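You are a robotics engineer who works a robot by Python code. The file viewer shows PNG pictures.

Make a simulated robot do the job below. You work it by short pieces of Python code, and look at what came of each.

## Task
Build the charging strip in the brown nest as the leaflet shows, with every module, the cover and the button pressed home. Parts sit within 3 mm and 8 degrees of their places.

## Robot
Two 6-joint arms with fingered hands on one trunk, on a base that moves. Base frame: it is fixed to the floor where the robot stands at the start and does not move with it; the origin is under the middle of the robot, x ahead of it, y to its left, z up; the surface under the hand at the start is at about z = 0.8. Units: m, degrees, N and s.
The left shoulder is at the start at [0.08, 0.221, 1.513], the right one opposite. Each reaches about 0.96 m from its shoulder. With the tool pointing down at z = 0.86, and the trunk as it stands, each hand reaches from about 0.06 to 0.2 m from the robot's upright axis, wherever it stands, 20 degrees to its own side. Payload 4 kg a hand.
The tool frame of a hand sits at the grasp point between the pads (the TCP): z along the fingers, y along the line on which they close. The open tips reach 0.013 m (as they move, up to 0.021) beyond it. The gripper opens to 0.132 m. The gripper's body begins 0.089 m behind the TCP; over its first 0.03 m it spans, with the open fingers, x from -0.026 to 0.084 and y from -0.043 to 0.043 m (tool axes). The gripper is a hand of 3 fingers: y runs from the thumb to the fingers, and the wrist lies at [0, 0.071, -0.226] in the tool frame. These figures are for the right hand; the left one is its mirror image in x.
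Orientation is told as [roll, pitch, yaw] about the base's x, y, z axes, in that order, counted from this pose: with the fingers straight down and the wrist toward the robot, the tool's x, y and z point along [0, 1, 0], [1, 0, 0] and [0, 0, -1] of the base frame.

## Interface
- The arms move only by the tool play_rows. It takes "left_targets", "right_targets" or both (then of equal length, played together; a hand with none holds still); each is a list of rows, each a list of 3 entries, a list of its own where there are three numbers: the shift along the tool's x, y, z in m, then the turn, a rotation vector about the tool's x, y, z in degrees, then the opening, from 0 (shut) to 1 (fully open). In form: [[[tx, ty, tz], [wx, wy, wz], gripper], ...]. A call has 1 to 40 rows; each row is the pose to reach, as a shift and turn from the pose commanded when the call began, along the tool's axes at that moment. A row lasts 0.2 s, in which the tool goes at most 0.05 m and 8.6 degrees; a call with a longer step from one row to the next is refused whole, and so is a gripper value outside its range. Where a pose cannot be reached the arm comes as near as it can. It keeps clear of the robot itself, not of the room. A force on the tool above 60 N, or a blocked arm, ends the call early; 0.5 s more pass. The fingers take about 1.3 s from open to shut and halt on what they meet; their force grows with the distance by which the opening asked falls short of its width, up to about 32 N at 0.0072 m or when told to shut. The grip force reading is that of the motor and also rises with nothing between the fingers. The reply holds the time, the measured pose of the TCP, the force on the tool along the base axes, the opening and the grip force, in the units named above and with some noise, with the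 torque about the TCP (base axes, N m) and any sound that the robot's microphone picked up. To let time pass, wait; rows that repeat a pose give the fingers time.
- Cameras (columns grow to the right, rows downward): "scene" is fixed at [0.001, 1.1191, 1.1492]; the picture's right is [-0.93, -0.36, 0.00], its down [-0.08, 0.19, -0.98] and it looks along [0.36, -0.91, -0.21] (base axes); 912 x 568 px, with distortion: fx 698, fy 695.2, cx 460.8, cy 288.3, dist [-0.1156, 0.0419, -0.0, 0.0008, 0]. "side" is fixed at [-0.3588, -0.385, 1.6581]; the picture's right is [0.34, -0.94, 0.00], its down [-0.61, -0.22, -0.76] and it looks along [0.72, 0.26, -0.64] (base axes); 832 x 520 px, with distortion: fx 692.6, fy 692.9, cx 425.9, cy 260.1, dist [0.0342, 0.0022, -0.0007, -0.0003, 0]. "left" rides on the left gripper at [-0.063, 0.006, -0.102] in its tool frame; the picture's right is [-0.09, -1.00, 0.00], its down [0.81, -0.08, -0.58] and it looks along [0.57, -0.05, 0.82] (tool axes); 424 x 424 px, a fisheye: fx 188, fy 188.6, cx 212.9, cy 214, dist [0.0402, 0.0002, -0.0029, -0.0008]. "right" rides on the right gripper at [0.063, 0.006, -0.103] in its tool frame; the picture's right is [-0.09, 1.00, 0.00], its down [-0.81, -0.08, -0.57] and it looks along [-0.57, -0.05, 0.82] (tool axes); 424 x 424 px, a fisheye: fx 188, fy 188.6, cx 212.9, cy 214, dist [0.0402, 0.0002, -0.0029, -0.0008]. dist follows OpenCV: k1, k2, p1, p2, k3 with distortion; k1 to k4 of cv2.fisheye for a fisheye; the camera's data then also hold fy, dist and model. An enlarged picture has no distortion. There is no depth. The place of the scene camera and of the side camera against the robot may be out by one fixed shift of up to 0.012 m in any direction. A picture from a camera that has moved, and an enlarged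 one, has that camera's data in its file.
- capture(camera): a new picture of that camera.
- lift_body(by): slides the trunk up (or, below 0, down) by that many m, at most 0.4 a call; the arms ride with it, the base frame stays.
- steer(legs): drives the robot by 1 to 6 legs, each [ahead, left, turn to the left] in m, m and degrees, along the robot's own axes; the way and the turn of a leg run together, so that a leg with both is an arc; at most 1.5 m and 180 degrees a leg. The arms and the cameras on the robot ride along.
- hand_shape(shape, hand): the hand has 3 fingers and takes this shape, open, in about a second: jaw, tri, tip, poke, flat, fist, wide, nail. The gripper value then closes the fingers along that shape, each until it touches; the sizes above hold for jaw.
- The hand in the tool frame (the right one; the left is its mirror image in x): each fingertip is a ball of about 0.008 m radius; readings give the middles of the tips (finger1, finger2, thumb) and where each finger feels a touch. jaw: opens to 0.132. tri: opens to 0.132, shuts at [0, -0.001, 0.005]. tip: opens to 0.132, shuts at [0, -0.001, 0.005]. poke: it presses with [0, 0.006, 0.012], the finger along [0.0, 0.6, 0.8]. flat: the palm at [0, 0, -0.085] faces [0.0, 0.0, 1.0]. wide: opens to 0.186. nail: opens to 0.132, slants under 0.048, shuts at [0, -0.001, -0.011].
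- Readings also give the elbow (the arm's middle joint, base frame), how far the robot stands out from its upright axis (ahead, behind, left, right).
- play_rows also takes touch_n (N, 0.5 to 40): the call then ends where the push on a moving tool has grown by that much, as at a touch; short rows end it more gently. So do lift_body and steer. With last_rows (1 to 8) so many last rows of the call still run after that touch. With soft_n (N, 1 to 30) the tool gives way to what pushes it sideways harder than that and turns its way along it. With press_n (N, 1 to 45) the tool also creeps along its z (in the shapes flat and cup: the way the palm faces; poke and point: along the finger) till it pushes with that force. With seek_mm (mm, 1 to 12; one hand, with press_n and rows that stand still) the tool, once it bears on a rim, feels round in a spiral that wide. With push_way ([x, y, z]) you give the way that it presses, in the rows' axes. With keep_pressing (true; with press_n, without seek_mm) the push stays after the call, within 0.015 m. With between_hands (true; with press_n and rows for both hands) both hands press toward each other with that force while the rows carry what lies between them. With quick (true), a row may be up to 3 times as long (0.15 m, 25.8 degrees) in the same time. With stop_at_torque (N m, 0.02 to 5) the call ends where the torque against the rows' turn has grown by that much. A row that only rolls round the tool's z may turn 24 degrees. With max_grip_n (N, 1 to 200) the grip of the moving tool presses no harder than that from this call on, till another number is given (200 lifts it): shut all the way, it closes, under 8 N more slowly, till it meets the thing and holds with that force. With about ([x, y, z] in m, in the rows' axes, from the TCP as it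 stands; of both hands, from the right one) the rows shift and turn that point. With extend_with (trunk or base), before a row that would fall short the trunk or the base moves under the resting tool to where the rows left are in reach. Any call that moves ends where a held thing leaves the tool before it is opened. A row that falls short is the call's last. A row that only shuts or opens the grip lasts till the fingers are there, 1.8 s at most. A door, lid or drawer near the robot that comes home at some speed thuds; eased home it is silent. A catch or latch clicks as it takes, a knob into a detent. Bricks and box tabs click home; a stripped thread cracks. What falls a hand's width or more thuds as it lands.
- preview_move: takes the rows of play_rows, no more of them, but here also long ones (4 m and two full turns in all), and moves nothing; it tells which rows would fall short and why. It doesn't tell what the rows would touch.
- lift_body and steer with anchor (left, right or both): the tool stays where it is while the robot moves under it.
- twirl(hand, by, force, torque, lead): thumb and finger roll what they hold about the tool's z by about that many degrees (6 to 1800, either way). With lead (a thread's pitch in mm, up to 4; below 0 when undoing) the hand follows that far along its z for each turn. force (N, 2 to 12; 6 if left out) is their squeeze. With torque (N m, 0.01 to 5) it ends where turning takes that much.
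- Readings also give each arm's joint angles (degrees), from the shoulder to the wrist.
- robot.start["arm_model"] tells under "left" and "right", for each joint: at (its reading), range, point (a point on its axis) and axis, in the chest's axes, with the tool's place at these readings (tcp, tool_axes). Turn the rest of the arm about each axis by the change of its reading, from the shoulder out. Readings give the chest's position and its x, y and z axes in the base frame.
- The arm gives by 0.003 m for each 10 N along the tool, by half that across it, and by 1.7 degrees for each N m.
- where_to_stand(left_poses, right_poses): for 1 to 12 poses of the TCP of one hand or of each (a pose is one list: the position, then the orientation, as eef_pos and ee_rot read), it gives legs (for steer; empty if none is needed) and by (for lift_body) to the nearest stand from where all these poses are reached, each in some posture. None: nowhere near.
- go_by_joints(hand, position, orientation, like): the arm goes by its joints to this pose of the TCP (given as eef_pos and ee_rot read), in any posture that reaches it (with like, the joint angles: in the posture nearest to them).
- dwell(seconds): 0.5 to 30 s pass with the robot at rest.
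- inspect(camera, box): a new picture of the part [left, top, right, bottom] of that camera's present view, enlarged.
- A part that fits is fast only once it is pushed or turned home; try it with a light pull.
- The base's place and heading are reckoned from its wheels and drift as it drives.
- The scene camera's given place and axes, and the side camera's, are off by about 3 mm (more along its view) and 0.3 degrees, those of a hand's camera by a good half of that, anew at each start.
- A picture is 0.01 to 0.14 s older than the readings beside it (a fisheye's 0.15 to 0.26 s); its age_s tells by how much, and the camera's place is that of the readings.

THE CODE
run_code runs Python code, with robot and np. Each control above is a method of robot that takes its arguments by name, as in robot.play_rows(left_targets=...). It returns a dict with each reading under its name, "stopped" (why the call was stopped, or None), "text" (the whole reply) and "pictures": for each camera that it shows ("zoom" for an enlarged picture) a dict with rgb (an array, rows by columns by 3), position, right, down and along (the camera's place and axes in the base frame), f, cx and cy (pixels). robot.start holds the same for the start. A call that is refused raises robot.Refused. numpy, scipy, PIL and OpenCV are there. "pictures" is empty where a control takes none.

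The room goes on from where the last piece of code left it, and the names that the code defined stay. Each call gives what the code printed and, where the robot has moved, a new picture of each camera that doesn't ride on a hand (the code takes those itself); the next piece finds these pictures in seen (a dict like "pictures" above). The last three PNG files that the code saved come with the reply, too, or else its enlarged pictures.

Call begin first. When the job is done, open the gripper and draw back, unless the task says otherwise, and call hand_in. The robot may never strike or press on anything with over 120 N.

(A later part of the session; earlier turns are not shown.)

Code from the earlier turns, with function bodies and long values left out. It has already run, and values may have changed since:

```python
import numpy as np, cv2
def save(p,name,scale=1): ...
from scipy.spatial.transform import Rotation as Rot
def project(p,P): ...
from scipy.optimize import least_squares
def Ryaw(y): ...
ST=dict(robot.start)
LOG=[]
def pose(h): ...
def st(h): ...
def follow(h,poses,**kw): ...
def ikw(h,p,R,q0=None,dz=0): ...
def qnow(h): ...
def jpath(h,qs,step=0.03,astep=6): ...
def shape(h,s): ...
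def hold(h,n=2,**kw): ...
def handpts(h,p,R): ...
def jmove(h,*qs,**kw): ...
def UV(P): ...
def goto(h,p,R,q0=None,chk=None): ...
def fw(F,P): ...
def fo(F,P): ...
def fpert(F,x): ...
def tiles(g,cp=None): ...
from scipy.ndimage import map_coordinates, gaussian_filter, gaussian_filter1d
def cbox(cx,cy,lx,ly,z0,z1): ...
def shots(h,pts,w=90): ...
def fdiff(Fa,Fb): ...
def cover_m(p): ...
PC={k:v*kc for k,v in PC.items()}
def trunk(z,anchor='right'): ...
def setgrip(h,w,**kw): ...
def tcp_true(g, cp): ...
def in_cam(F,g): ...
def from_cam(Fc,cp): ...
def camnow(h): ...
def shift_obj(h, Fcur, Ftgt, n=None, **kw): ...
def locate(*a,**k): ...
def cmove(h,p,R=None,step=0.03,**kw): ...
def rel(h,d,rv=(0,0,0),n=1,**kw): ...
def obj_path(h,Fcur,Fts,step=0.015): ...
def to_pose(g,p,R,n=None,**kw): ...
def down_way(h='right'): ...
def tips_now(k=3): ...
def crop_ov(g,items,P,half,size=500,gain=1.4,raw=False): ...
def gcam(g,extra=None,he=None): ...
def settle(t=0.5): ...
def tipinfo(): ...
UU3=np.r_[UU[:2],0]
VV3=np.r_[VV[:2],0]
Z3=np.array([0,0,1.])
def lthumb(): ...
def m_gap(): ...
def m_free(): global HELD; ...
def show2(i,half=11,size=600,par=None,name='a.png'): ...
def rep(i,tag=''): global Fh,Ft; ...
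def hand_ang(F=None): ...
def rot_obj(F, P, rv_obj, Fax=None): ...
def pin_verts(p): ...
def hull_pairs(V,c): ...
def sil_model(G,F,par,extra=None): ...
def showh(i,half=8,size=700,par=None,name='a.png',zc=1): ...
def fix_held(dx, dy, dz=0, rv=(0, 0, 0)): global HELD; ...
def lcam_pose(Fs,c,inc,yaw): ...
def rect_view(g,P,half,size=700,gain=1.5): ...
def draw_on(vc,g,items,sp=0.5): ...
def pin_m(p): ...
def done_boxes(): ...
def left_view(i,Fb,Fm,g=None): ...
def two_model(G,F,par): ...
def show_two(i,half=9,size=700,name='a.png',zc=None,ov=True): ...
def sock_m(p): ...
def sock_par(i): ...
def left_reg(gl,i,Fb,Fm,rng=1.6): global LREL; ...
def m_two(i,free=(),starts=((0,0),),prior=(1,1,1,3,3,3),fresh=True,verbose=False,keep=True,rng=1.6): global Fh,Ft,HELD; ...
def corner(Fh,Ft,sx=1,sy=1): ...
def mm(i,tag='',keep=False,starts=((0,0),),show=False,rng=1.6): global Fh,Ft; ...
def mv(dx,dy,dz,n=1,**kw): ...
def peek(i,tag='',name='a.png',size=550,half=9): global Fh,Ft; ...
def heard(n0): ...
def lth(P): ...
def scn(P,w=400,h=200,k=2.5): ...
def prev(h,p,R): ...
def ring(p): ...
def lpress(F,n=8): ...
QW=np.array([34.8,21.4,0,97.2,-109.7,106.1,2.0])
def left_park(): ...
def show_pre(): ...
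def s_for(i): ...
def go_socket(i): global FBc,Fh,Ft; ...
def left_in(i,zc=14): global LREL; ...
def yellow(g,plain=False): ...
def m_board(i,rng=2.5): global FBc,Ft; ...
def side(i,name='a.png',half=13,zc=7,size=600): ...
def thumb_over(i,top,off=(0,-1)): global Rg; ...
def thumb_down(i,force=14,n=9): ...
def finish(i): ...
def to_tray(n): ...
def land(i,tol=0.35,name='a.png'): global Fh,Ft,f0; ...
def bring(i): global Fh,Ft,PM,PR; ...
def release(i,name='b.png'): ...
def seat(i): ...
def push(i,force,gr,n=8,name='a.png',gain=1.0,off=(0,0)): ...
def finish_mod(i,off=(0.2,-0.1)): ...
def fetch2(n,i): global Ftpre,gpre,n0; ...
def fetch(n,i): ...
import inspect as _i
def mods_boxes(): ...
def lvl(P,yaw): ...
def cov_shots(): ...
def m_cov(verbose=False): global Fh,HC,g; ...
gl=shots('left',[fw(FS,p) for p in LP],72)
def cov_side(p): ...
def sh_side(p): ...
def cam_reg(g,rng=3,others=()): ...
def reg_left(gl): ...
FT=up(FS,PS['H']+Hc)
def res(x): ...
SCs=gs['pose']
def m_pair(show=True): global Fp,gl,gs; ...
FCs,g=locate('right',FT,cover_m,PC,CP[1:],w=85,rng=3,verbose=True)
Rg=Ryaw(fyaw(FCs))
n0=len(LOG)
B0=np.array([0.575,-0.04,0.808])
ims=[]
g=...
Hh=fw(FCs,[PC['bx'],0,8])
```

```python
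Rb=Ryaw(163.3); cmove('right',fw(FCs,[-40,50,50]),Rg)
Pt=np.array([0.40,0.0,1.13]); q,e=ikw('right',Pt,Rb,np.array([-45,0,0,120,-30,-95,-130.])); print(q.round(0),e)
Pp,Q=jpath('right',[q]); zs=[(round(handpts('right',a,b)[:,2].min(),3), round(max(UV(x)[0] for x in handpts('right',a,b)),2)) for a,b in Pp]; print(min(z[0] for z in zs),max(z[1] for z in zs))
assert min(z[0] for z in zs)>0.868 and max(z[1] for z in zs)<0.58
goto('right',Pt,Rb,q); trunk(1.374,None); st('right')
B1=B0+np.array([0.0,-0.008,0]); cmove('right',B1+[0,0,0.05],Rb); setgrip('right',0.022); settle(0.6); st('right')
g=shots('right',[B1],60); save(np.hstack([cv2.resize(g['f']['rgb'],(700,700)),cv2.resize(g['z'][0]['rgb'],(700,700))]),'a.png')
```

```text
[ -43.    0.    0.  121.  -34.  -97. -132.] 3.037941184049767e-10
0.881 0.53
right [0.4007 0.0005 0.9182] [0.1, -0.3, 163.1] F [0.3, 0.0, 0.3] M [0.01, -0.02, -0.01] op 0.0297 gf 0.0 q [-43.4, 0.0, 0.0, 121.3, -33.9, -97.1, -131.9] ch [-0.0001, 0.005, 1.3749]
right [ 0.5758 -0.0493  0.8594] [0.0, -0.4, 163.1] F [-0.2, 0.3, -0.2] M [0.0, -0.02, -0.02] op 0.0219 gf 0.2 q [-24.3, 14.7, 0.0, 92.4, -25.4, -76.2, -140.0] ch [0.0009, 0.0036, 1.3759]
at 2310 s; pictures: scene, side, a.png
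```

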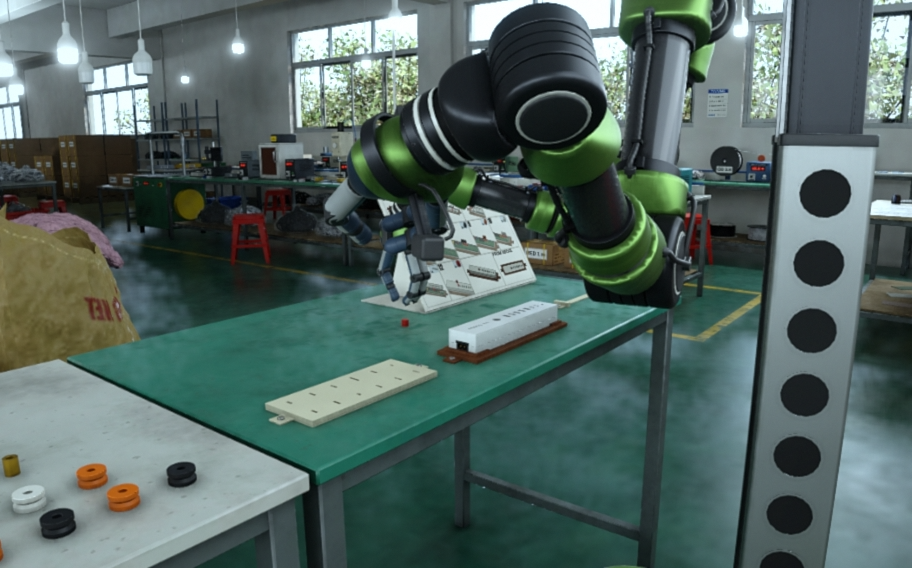

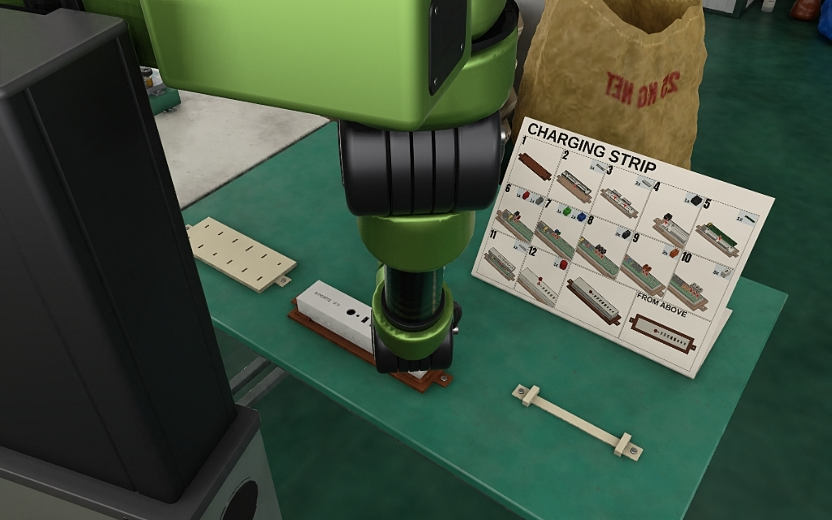

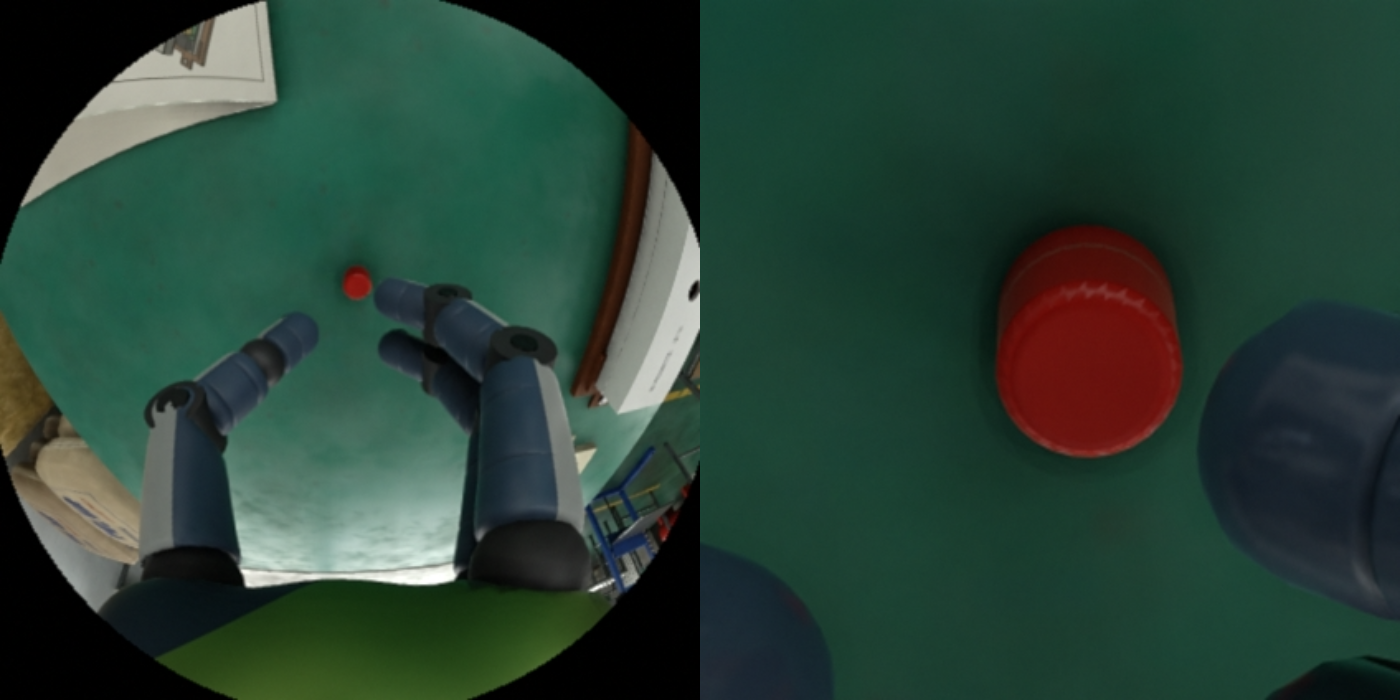

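```python
PBt=dict(r=7.0,H=13.0,c=1.3)
def btn_pts(p,n=72):
    a=np.arange(n)*2*np.pi/n; prof=[(p['r']-0.1,0),(p['r'],0.15)]+[(p['r']-p['c']+p['c']*np.cos(t),p['H']-p['c']+p['c']*np.sin(t)) for t in np.linspace(0,np.pi/2,5)]
    return np.vstack([np.c_[r*np.cos(a),r*np.sin(a),np.full(n,z)] for r,z in prof])
def red_edge(t,nmax=160):
    a=gaussian_filter(np.asarray(t['rgb'],float),(0.7,0.7,0)); m=(a[...,0]-a[...,1])/(a[...,0]+a[...,1]+12)>0.25
    m=cv2.morphologyEx(m.astype('uint8'),cv2.MORPH_CLOSE,np.ones((5,5),'uint8')); cs,_=cv2.findContours(m,cv2.RETR_EXTERNAL,cv2.CHAIN_APPROX_NONE)
    cen=np.array([t['cx'],t['cy']]); cs=[c[:,0].astype(float) for c in cs if len(c)>60]; c=min(cs,key=lambda c:np.linalg.norm(c.mean(0)-cen)-0.1*len(c))
    cs_=gaussian_filter(c,(4,0),mode='wrap'); tg=np.roll(cs_,-1,0)-np.roll(cs_,1,0); nn=np.c_[tg[:,1],-tg[:,0]]; nn/=np.linalg.norm(nn,axis=1)[:,None]+1e-9
    if ((cs_-cs_.mean(0))*nn).sum()<0: nn=-nn
    k=max(1,len(c)//nmax); c,nn=cs_[::k],nn[::k]; s=np.linspace(-5,5,41); Q=(c[:,None]+s[None,:,None]*nn[:,None]).astype('float32')
    pr=cv2.remap(a.astype('float32'),Q[...,0],Q[...,1],cv2.INTER_LINEAR); ci,co=pr[:,:4].mean(1),pr[:,-4:].mean(1); D=co-ci
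    al=np.clip(((pr-ci[:,None])*D[:,None]).sum(2)/((D*D).sum(1)[:,None]+1e-9),0,1); off=5-al.mean(1)*10
    fing=(co[:,2]>co[:,1]*1.08)|(co[:,0]>co[:,1]*1.5)
    return c+off[:,None]*nn,fing,co
def btn_hull(t,F,p): return cv2.convexHull(project(t,fw(F,btn_pts(p))).astype('float32'))
def btn_fit(V,F,p,free=(),prior=(5,5,0.3,0.1,0.1),slack=None,verbose=True):
    # V: list of (tile, edge points); F: bottom centre
    nf=len(free); slack=slack or [0]*len(V); si=[i for i,s in enumerate(slack) if s]
    def un(x):
        q=dict(p); q.update({k:p[k]+x[5+i] for i,k in enumerate(free)}); return fpert(F,np.r_[x[:5],0]),q
    def f(x,raw=False):
        Fx,q=un(x); r=[]
        for i,(t,E) in enumerate(V):
            ppm=t['f']/np.linalg.norm(Fx[0]-t['position'])/1e3; h=btn_hull(t,Fx,q); o=x[5+nf+2*si.index(i):][:2]*ppm if i in si else 0
            e=np.array([cv2.pointPolygonTest(h,(float(a),float(b)),True) for a,b in E+o])/ppm; r.append(e if raw else np.sign(e)*np.sqrt(np.log1p((e/sc_)**2))*sc_/0.25)
        if raw: return r
        return np.concatenate(r+[x[:5]/np.array(prior),x[5:5+nf]/2]+[x[5+nf+2*j:][:2]/slack[i] for j,i in enumerate(si)])
    x=np.zeros(5+nf+2*len(si))
    for sc_ in (3,0.6,0.12):
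        x=least_squares(lambda y:f(y-10),x+10,diff_step=2e-3,max_nfev=20).x-10
    e=f(x,True)
    if verbose: print('  btn fit',x.round(2),'med',[round(float(np.median(np.abs(a))),3) for a in e],'n',[len(a) for a in e])
    return un(x)
def btn_show(t,F,p,E=None,size=600,gain=1.4):
    h=btn_hull(t,F,p)[:,0]; c=h.mean(0); hw=np.ptp(h,axis=0).max()*0.9; s=size/(2*hw); M=np.array([[s,0,-s*(c[0]-hw)],[0,s,-s*(c[1]-hw)]])
    im=cv2.warpAffine(np.asarray(t['rgb']).astype('uint8'),M,(size,size),flags=cv2.INTER_CUBIC); im=(255*(im/255.)**(1/gain)).astype('uint8')
    for Pq,col in ((h,(0,255,255)),([] if E is None else E,(255,255,0))):
        for a in Pq: b=M[:,:2]@a+M[:,2]; cv2.circle(im,(int(b[0]*16),int(b[1]*16)),14,col,-1,cv2.LINE_AA,4)
    return im
t=tiles(g)[0]; E,fi,co=red_edge(t); Fbt=(np.r_[B1[:2],0.801],FCs[1].copy()); Fbt,_=btn_fit([(t,E[~fi])],Fbt,PBt)
gs=shots('scene',[fw(Fbt,[0,0,6])],152); gs['pose']=SCs; ts=tiles(gs)[0]; Es,fs,_=red_edge(ts)
Fbt,pb=btn_fit([(t,E[~fi]),(ts,Es)],Fbt,PBt,free=['r','H','c'],slack=[0,5]); print(Fbt[0],pb)
save(np.hstack([btn_show(t,Fbt,pb,E[~fi]),btn_show(ts,Fbt,pb,Es)]),'a.png')
```

```text
btn fit [ 1.47 -4.5   0.16 -0.01 -0.03] med [0.05] n [186]
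  btn fit [  0.22  -0.01   0.24  -0.01   0.    -0.07   0.09  -0.52 -83.52 -51.55] med [0.016, 0.462] n [186, 126]
[ 0.5702 -0.0483  0.8014] {'r': np.float64(6.927582356100759), 'H': np.float64(13.088492055968187), 'c': np.float64(0.7802628648098306)}
at 2310 s; pictures: a.png
```

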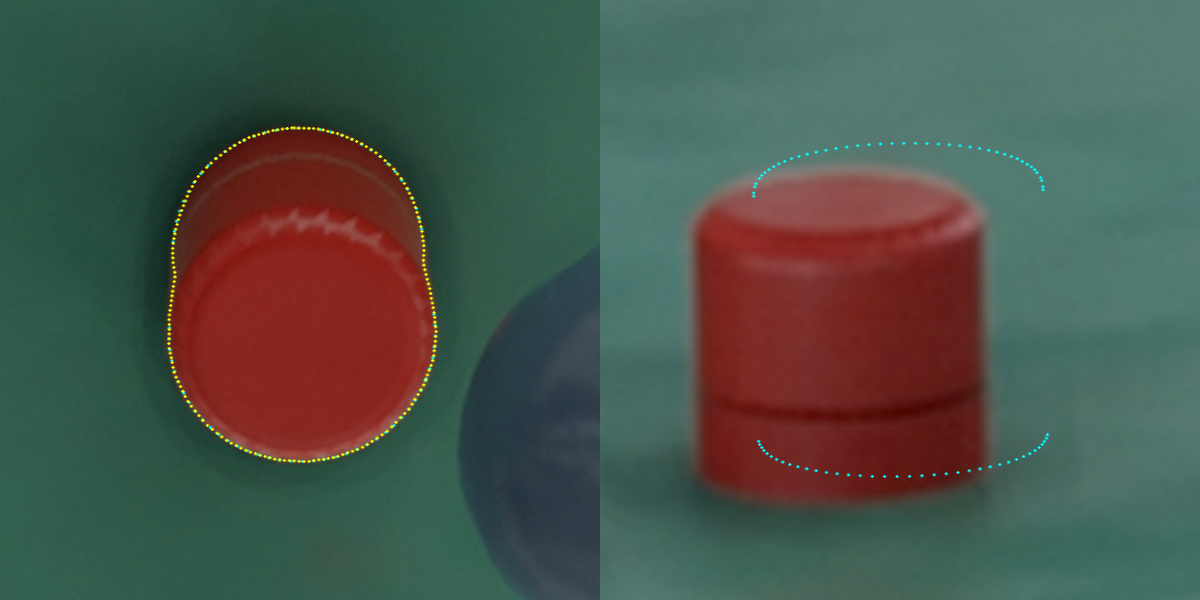

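```python
src=_i.getsource(red_edge).replace("def red_edge(t,nmax=160):","def red_edge(t,P,nmax=160):").replace("cen=np.array([t['cx'],t['cy']])","cen=project(t,np.array([P]))[0]").replace("-0.1*len(c)","-0.03*len(c)").replace(">0.25",">0.2"); exec(src)
Es,fs,_=red_edge(ts,fw(Fbt,[0,0,6])); Fbt,pb=btn_fit([(t,E[~fi]),(ts,Es)],Fbt,PBt,free=['r','H','c'],slack=[0,5]); print(Fbt[0],pb); PBt=pb
def m_btn(F,prior=(5,5,0.3,0.1,0.1)):
    global g,t,E,fi
    settle(0.5); g=shots('right',[fw(F,[0,0,7])],56); t=tiles(g)[0]; E,fi,co=red_edge(t,fw(F,[0,0,7])); return btn_fit([(t,E[~fi])],F,PBt,prior=prior)[0]
Rb2=Rb@Rot.from_euler('x',-2.5,degrees=True).as_matrix()
def btn_tcp(F,z): return fw(F,[0,0,z])-Rb@np.array([0,0.004,0])
setgrip('right',0.017); to_pose(g,btn_tcp(Fbt,32),Rb2); Fbt=m_btn(Fbt); pt,Rt=tcp_true(g,gcam(g)); print((pt-btn_tcp(Fbt,32))*1e3)
to_pose(g,btn_tcp(Fbt,21),Rb2,touch_n=2); Fbt=m_btn(Fbt); pt,Rt=tcp_true(g,gcam(g)); print((pt-btn_tcp(Fbt,21))*1e3)
to_pose(g,btn_tcp(Fbt,15.7),Rb2,touch_n=2); Fbt=m_btn(Fbt); pt,Rt=tcp_true(g,gcam(g)); print((pt-btn_tcp(Fbt,15.7))*1e3,Fbt[0]); st('right'); tipinfo()
g2=shots('right',[fw(Fbt,[0,0,10])],90); save(np.hstack([cv2.resize(g2['z'][0]['rgb'],(700,700)),scn(fw(Fbt,[0,0,10]),200,200,3.5)]),'a.png')
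```

```text
btn fit [ 0.08 -0.01  0.14 -0.01 -0.01 -0.1  -0.11 -0.89  3.01 -1.52] med [0.02, 0.024] n [186, 158]
[ 0.5702 -0.0484  0.8015] {'r': np.float64(6.895134865818301), 'H': np.float64(12.89121750264772), 'c': np.float64(0.4081822544379332)}
  btn fit [-1.19 -1.24  0.12 -0.01 -0.  ] med [0.021] n [151]
[-0.412   0.2328 -0.2802]
  btn fit [ 0.92 -0.41 -0.28 -0.02  0.02] med [0.04] n [174]
[ 0.318   0.121  -0.8376]
  btn fit [-0.5   0.43 -0.43 -0.01  0.02] med [0.046] n [188]
[-0.1367 -0.0585  0.2491] [ 0.5692 -0.0473  0.8009]
right [ 0.5728 -0.0494  0.8162] [0.1, -2.2, 163.1] F [0.4, -0.8, -0.4] M [-0.01, 0.01, -0.02] op 0.0163 gf 0.1 q [-23.8, 14.5, 0.0, 85.9, -24.7, -71.4, -138.0] ch [0.0009, 0.0036, 1.3759]
   op 0.0163 gf 0.1 [[12.3, 16.6, 4.8], [-11.6, 16.1, 5.2], [-0.4, -17.5, 3.6]] None [0.15, -0.15, -0.14]
at 2318 s; pictures: scene, side, a.png
```

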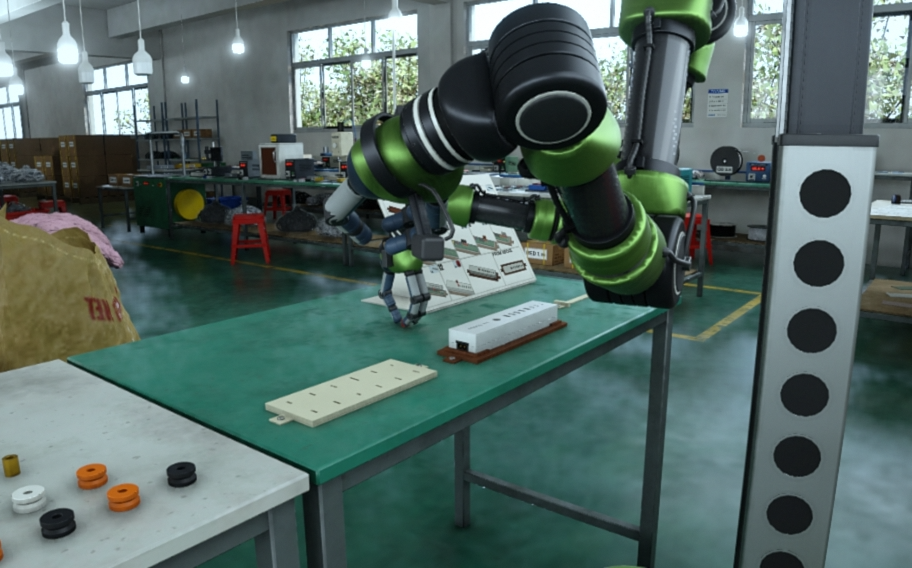

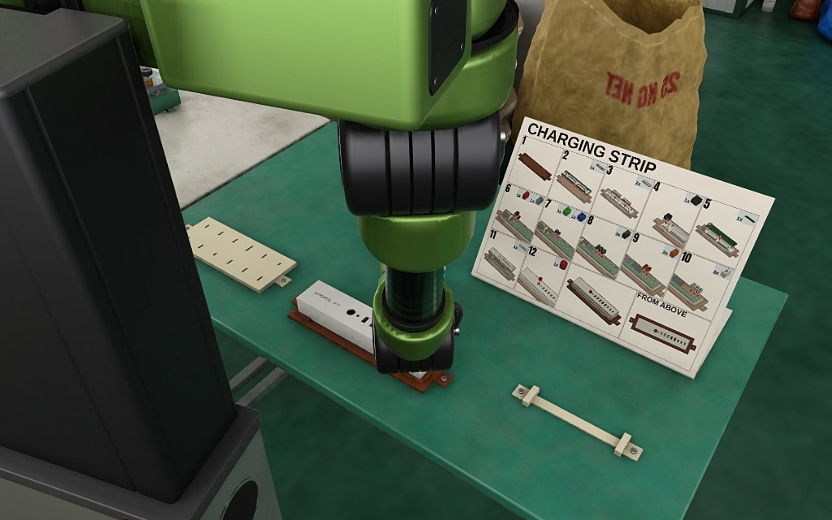

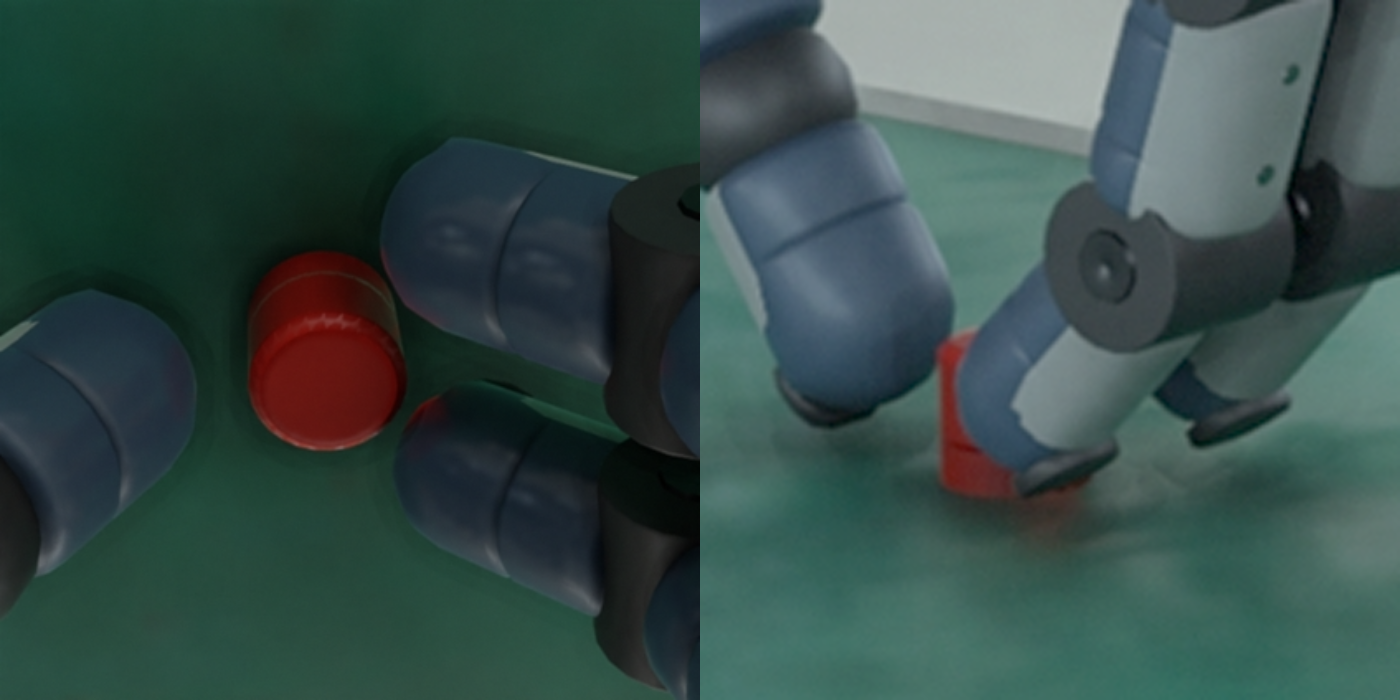

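```python
setgrip('right',0.010,max_grip_n=4); tipinfo(); setgrip('right',0.003,max_grip_n=4); hold('right',2); tipinfo()
def pic_btn(F,name='a.png'):
    g2=shots('right',[fw(F,[0,0,8])],70); save(np.hstack([cv2.resize(g2['z'][0]['rgb'],(700,700)),scn(fw(F,[0,0,8]),200,200,3.5)]),name)
F1=m_btn(Fbt,prior=(3,3,0.2,3,3)); print(fdiff(Fbt,F1).round(2)); pic_btn(Fbt); save(btn_show(t,F1,PBt,E[~fi]),'b.png')
```

```text
STOPPED: stopped in row 1 (right hand): the held thing left the tool; the commanded pose is now the measured one
  >> stopped in row 1 (right hand): the held thing left the tool; the commanded pose is now the measured one
   op 0.0104 gf 0.0 [[12.1, 12.7, 5.5], [-12.4, 13.6, 5.2], [0.2, -14.0, 4.0]] None [-0.1, 0.06, 0.38]
   op 0.0083 gf 4.3 [[12.0, 10.4, 4.8], [-12.1, 10.8, 3.9], [-0.1, -10.3, 2.8]] [[0.0046, 0.0071, 0.0049], [-0.0073, 0.0065, 0.0056], [0.0007, -0.0028, 0.0037]] [-0.25, -0.14, 0.13]
  btn fit [ 0.42 -0.04  0.02  3.27 -0.5 ] med [0.047] n [93]
[ 0.42 -0.04  0.02  3.27 -0.5   0.  ]
at 2324 s; pictures: scene, side, a.png, b.png
```

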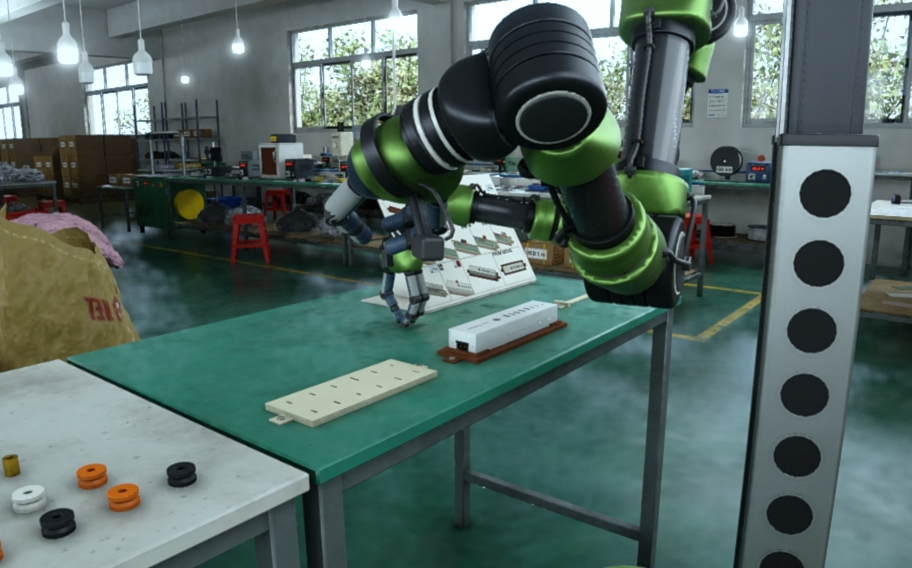

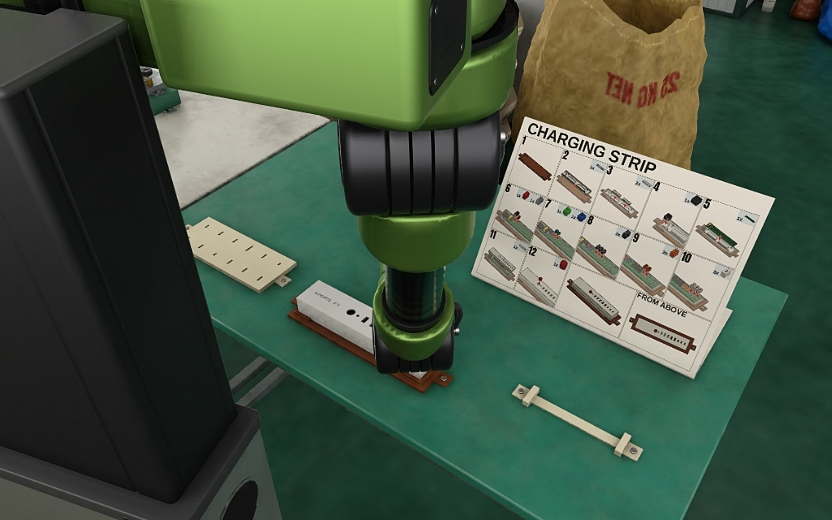

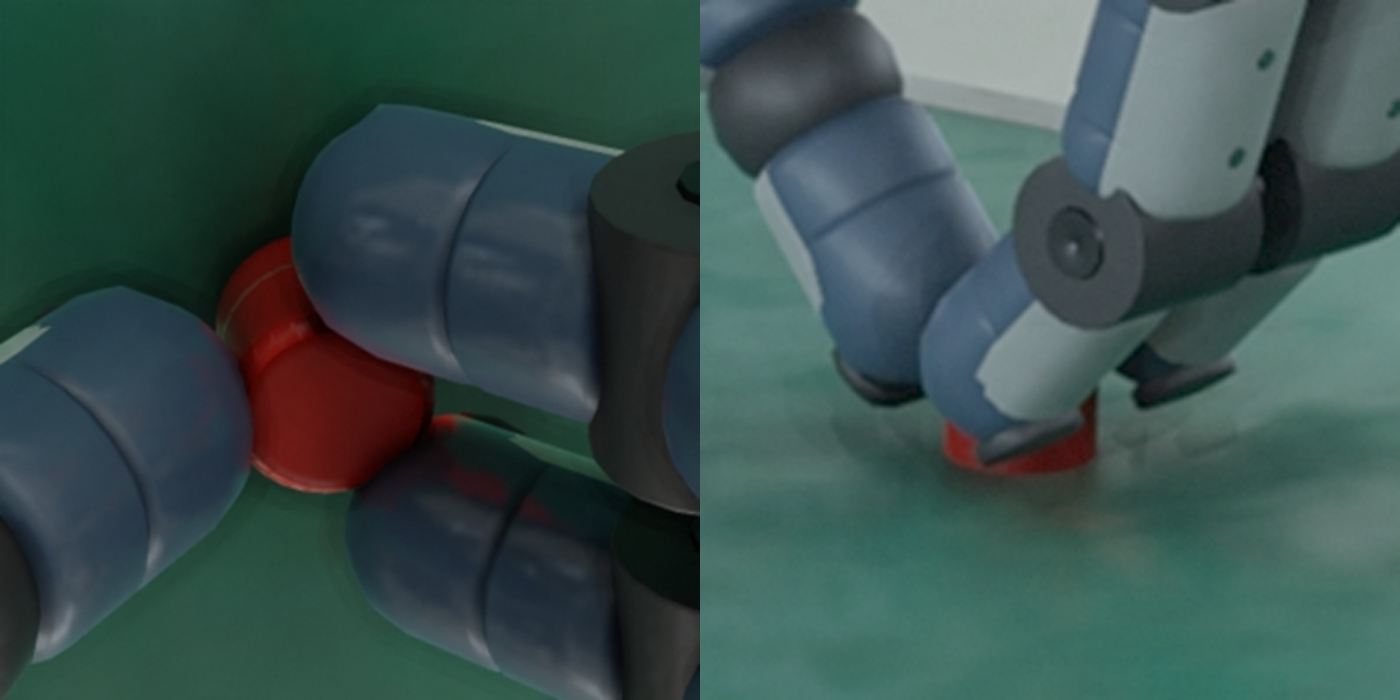

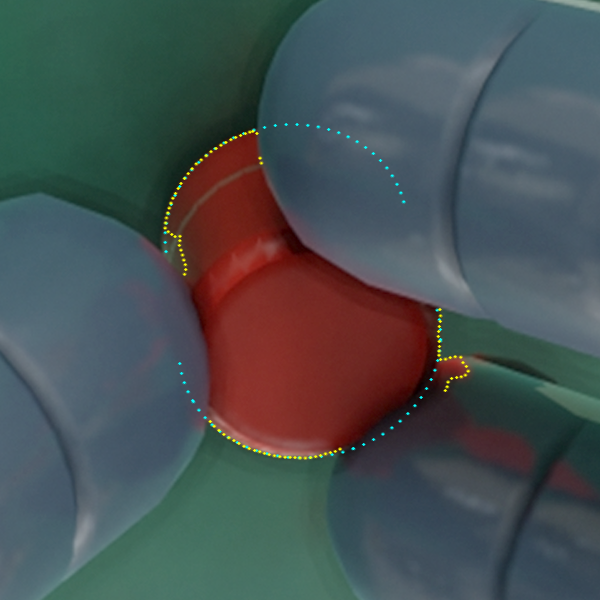

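```python
HB=in_cam(F1,g); r=rel('right',[0,0,0.015],n=5); tipinfo()
F0=from_cam(HB,camnow('right')); F1=m_btn(F0,prior=(2,2,0.4,3,3)); print('moved in hand',fdiff(F0,F1).round(2),'axis',(FCs[1].T@F1[1][:,2]*57.3).round(1))
pic_btn(F1); save(btn_show(t,F1,PBt,E[~fi]),'b.png')
```

```text
op 0.0083 gf 3.4 [[12.0, 10.4, 4.8], [-12.1, 10.8, 3.9], [-0.1, -10.3, 2.8]] [[0.0059, 0.0073, 0.0049], [-0.0064, 0.0072, 0.0047], [-0.0014, -0.0026, 0.0038]] [-0.04, -0.28, -0.04]
  btn fit [-0.07  0.49  0.07  1.7   0.27] med [0.05] n [93]
moved in hand [-0.07  0.49  0.07  1.7   0.27 -0.  ] axis [-0.4 -4.9 57.1]
at 2326 s; pictures: scene, side, a.png, b.png
```

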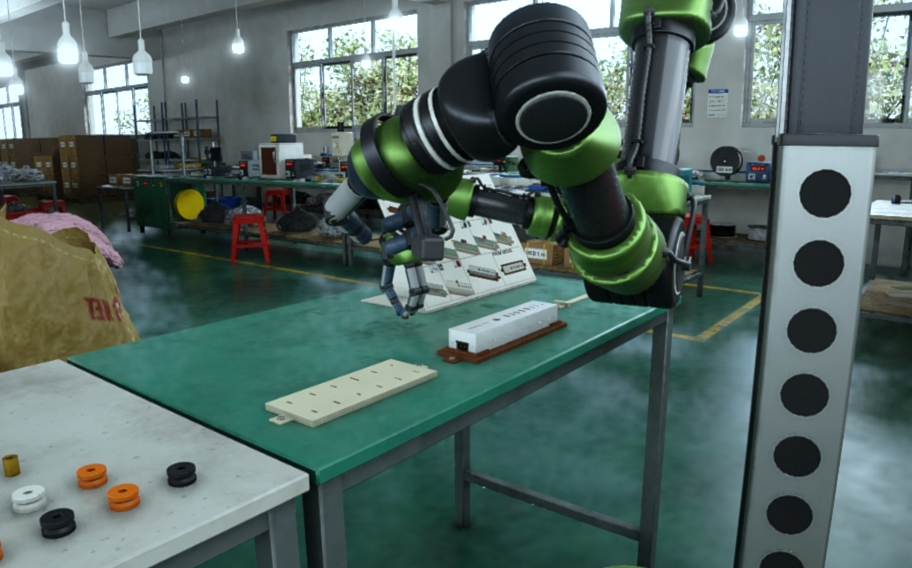

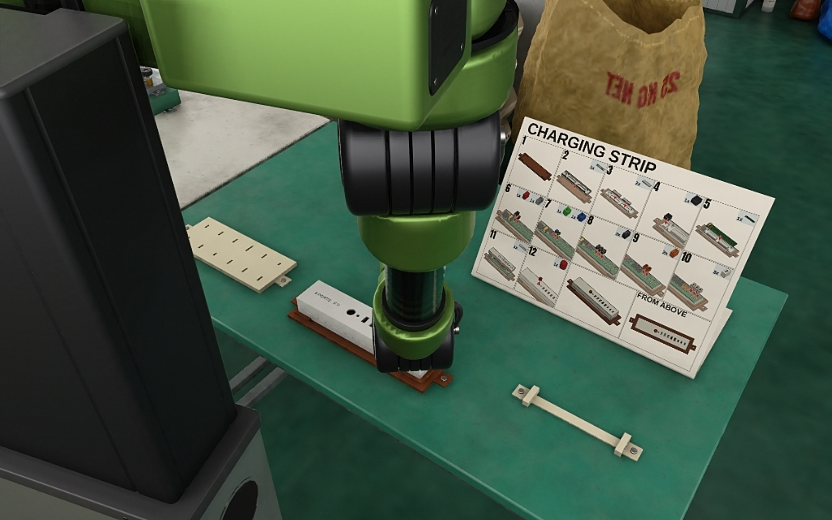

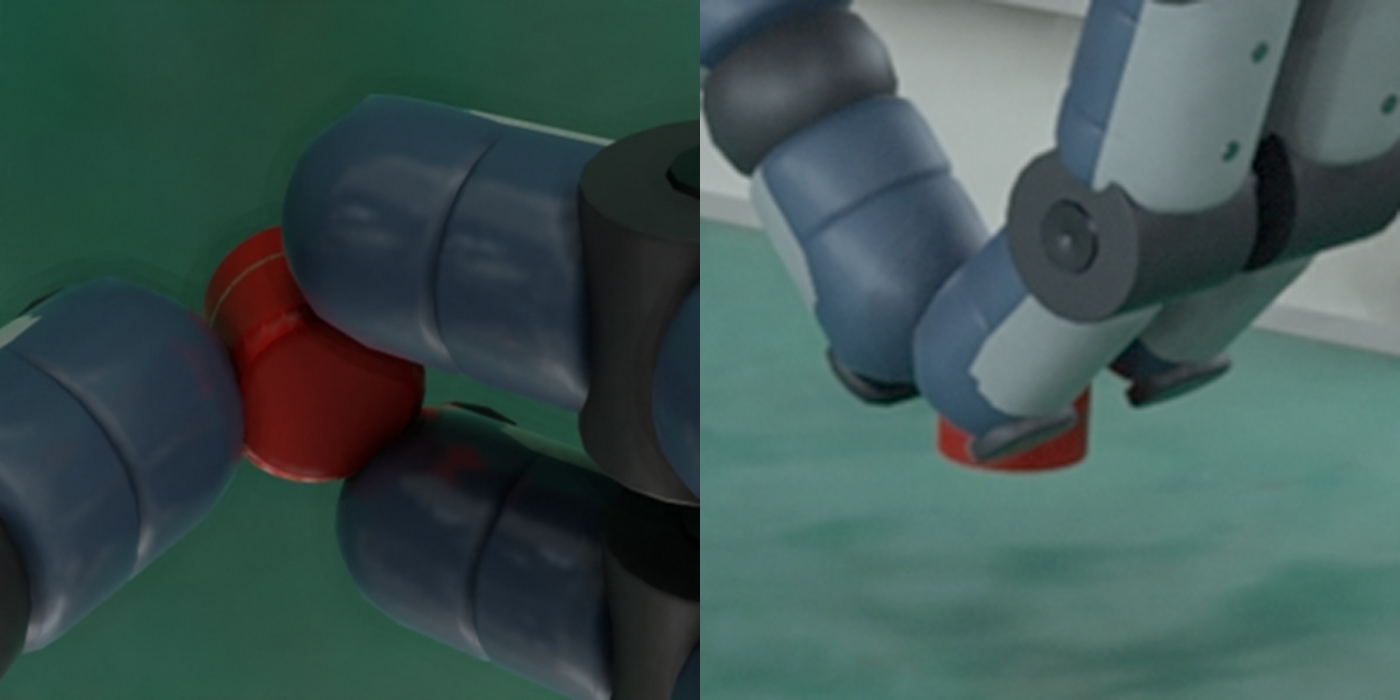

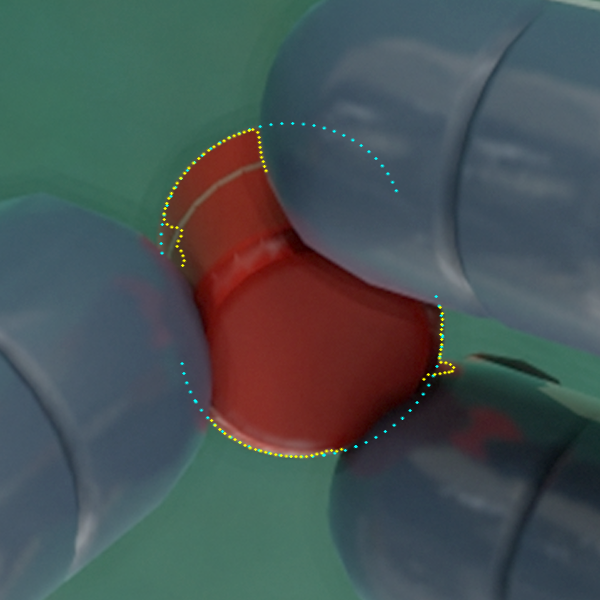

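```python
HB=in_cam(F1,g); p,R=pose('right'); cmove('right',np.r_[p[:2],0.882],R,step=0.012)
holeF=lambda F:(fw(F,[PC['bx'],0,0]),F[1])
def lev_to(Fb_,P,Zax,gain=1.0):
    rv=np.cross(Fb_[1][:,2],Zax)*gain; return (np.array(P),Rot.from_rotvec(rv).as_matrix()@Fb_[1])
F0=from_cam(HB,camnow('right')); Fo=holeF(FCs)
follow('right',obj_path('right',F0,[lev_to(F0,fw(Fo,[0,0,20]),Z3,0.8)],step=0.015)); F0=from_cam(HB,camnow('right')); shift_obj('right',F0,(fw(Fo,[0,0,8]),F0[1]),n=3,touch_n=2); tipinfo()
CP2=[(-32,0,0),(5,0,0),(45,0,0),(-75,0,0),(-120,0,0)]
def m_hole(rng=3,verbose=True):
    global g,Fc,Fo,Fb_,t,E,fi
    settle(0.5); F0=from_cam(HB,camnow('right')); g=shots('right',[fw(F0,[0,0,4])],60); g['z']+=shots('right',[fw(FCs,p) for p in CP2[1:]]+[fw(FCs,[-20,24,0]),fw(FCs,[-20,-24,0])],100)['z']; g['tips']=tips_now()
    F0=from_cam(HB,gcam(g)); Fc,_=locate('right',FCs,cover_m,PC,None,g=g,rng=rng,others=[(F0,[cbox(0,0,13,13,0,13)])],prior=(2,2,2,.25,.25,.5),verbose=verbose); Fo=holeF(Fc)
    t=tiles(g)[0]; E,fi,co=red_edge(t,fw(F0,[0,0,7])); Fb_,_=btn_fit([(t,E[~fi])],F0,PBt,prior=(1,1,0.3,2,2),verbose=verbose)
    return np.r_[fo(Fo,Fb_[0]),(Fo[1].T@Fb_[1][:,2]*57.3)[:2]].round(2)
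print(m_hole()); FCs=Fc
pL,RLc=lcam_pose(Fo,(-70,125,24),28,-16); pa=pL+0.10*VV3+0.02*UU3+[0,0,0.10]; qa,e=ikw('left',pa,RLc,np.array([-5,7,0,85,-113,60,-9.])); qL,e2=ikw('left',pL,RLc,qa); print(qa.round(0),qL.round(0),e,e2,fo(Fo,pL).round(0))
pic_btn(Fb_)
```

```text
max q6 96.02139058259375
   op 0.0057 gf 3.0 [[12.0, 10.4, 4.8], [-12.2, 10.5, 4.6], [-0.7, -10.8, 3.2]] [[0.0054, 0.0073, 0.0064], [-0.008, 0.0069, 0.0063], [-0.0009, -0.0035, 0.0052]] [0.15, -0.1, 0.24]
  loc n=374 med=0.078 inl=0.73 moved [ 0.46 -1.68  0.33  0.02 -0.31  0.04] sd [0.03 0.04 0.1  0.19 0.06 0.05]
  btn fit [ 0.48 -0.35 -0.05 -2.17  1.11] med [0.078] n [68]
[-1.09  0.43  8.8   1.23  1.09]
[   1.   14.    0.   93. -113.   87.    1.] [ -11.    7.    0.   85. -113.   70.   -8.] 4.1914313635125015e-08 6.645044307245682e-10 [ 47. 101.  32.]
at 2333 s; pictures: scene, side, a.png
```

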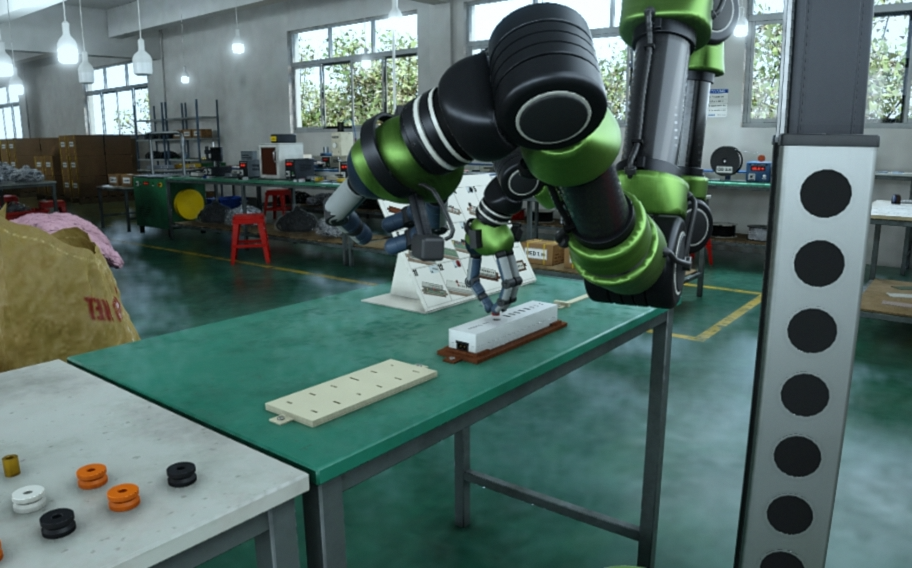

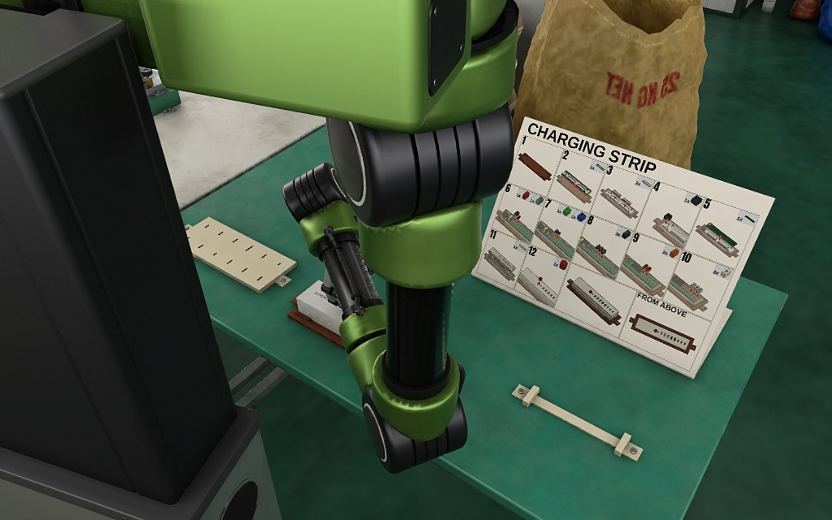

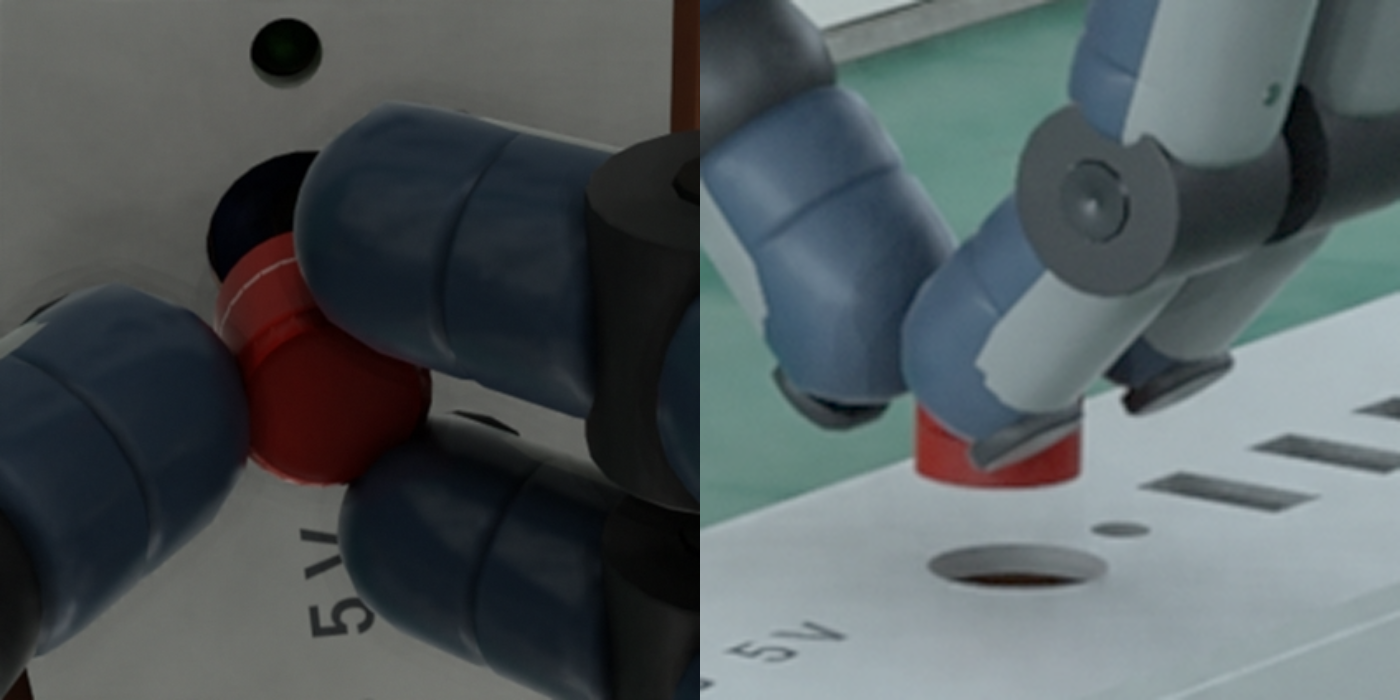

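```python
Ft=Fo; HB=in_cam(Fb_,g); mv(1.4,-0.8,-5.5,n=3,touch_n=1.5); tipinfo()
jmove('left',QW,qa); cmove('left',pL+0.015*UU3+[0,0,0.025],RLc,step=0.025); r=cmove('left',pL,RLc,step=0.008,touch_n=3); st('left'); tipinfo()
print(m_hole(1.5)); FCs=Fc
def views3(name='a.png'):
    global gl,gs
    gl=shots('left',[fw(Fo,[0,0,3])],34); gs=shots('scene',[fw(Fo,[0,0,3])],152); gs['pose']=SCs
    ims=[rect_view(gg,fw(Fo,[0,0,2]),14,660,1.3)['rgb'] for gg in (gl,gs)]; save(np.hstack(ims),name)
views3(); save(crop_ov(g,[(Fc,cover_m,PC)],fw(Fo,[0,0,4]),16,700),'b.png')
```

```text
op 0.0057 gf 2.8 [[12.0, 10.4, 4.8], [-12.2, 10.5, 4.6], [-0.7, -10.8, 3.2]] [[0.004, 0.0067, 0.0057], [-0.0066, 0.0069, 0.0054], [-0.0011, -0.0026, 0.005]] [0.05, -0.28, -0.44]
left [ 0.4526 -0.0679  0.8765] [61.8, 0.0, 147.9] F [2.5, -0.2, 0.9] M [0.09, 0.07, -0.07] op 0.0104 gf 0.1 q [-11.0, 6.6, 0.0, 85.9, -113.6, 69.7, -7.9] ch [0.0012, 0.0026, 1.3757]
   op 0.0058 gf 4.2 [[12.0, 10.4, 4.8], [-12.2, 10.5, 4.6], [-0.3, -9.8, 3.4]] [[0.0058, 0.0066, 0.0059], [-0.0074, 0.0069, 0.0056], [0.003, -0.0507, -0.0473]] [0.05, -0.28, -0.44]
  loc n=368 med=0.063 inl=0.75 moved [-0.13  0.44  0.57  0.02 -0.01  0.01] sd [0.03 0.04 0.1  0.18 0.05 0.05]
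  btn fit [ 0.22 -0.01  0.04  1.45  0.14] med [0.08] n [64]
[ 1.16 -0.05  2.44  1.42 -0.38]
at 2344 s; pictures: scene, side, a.png, b.png
```

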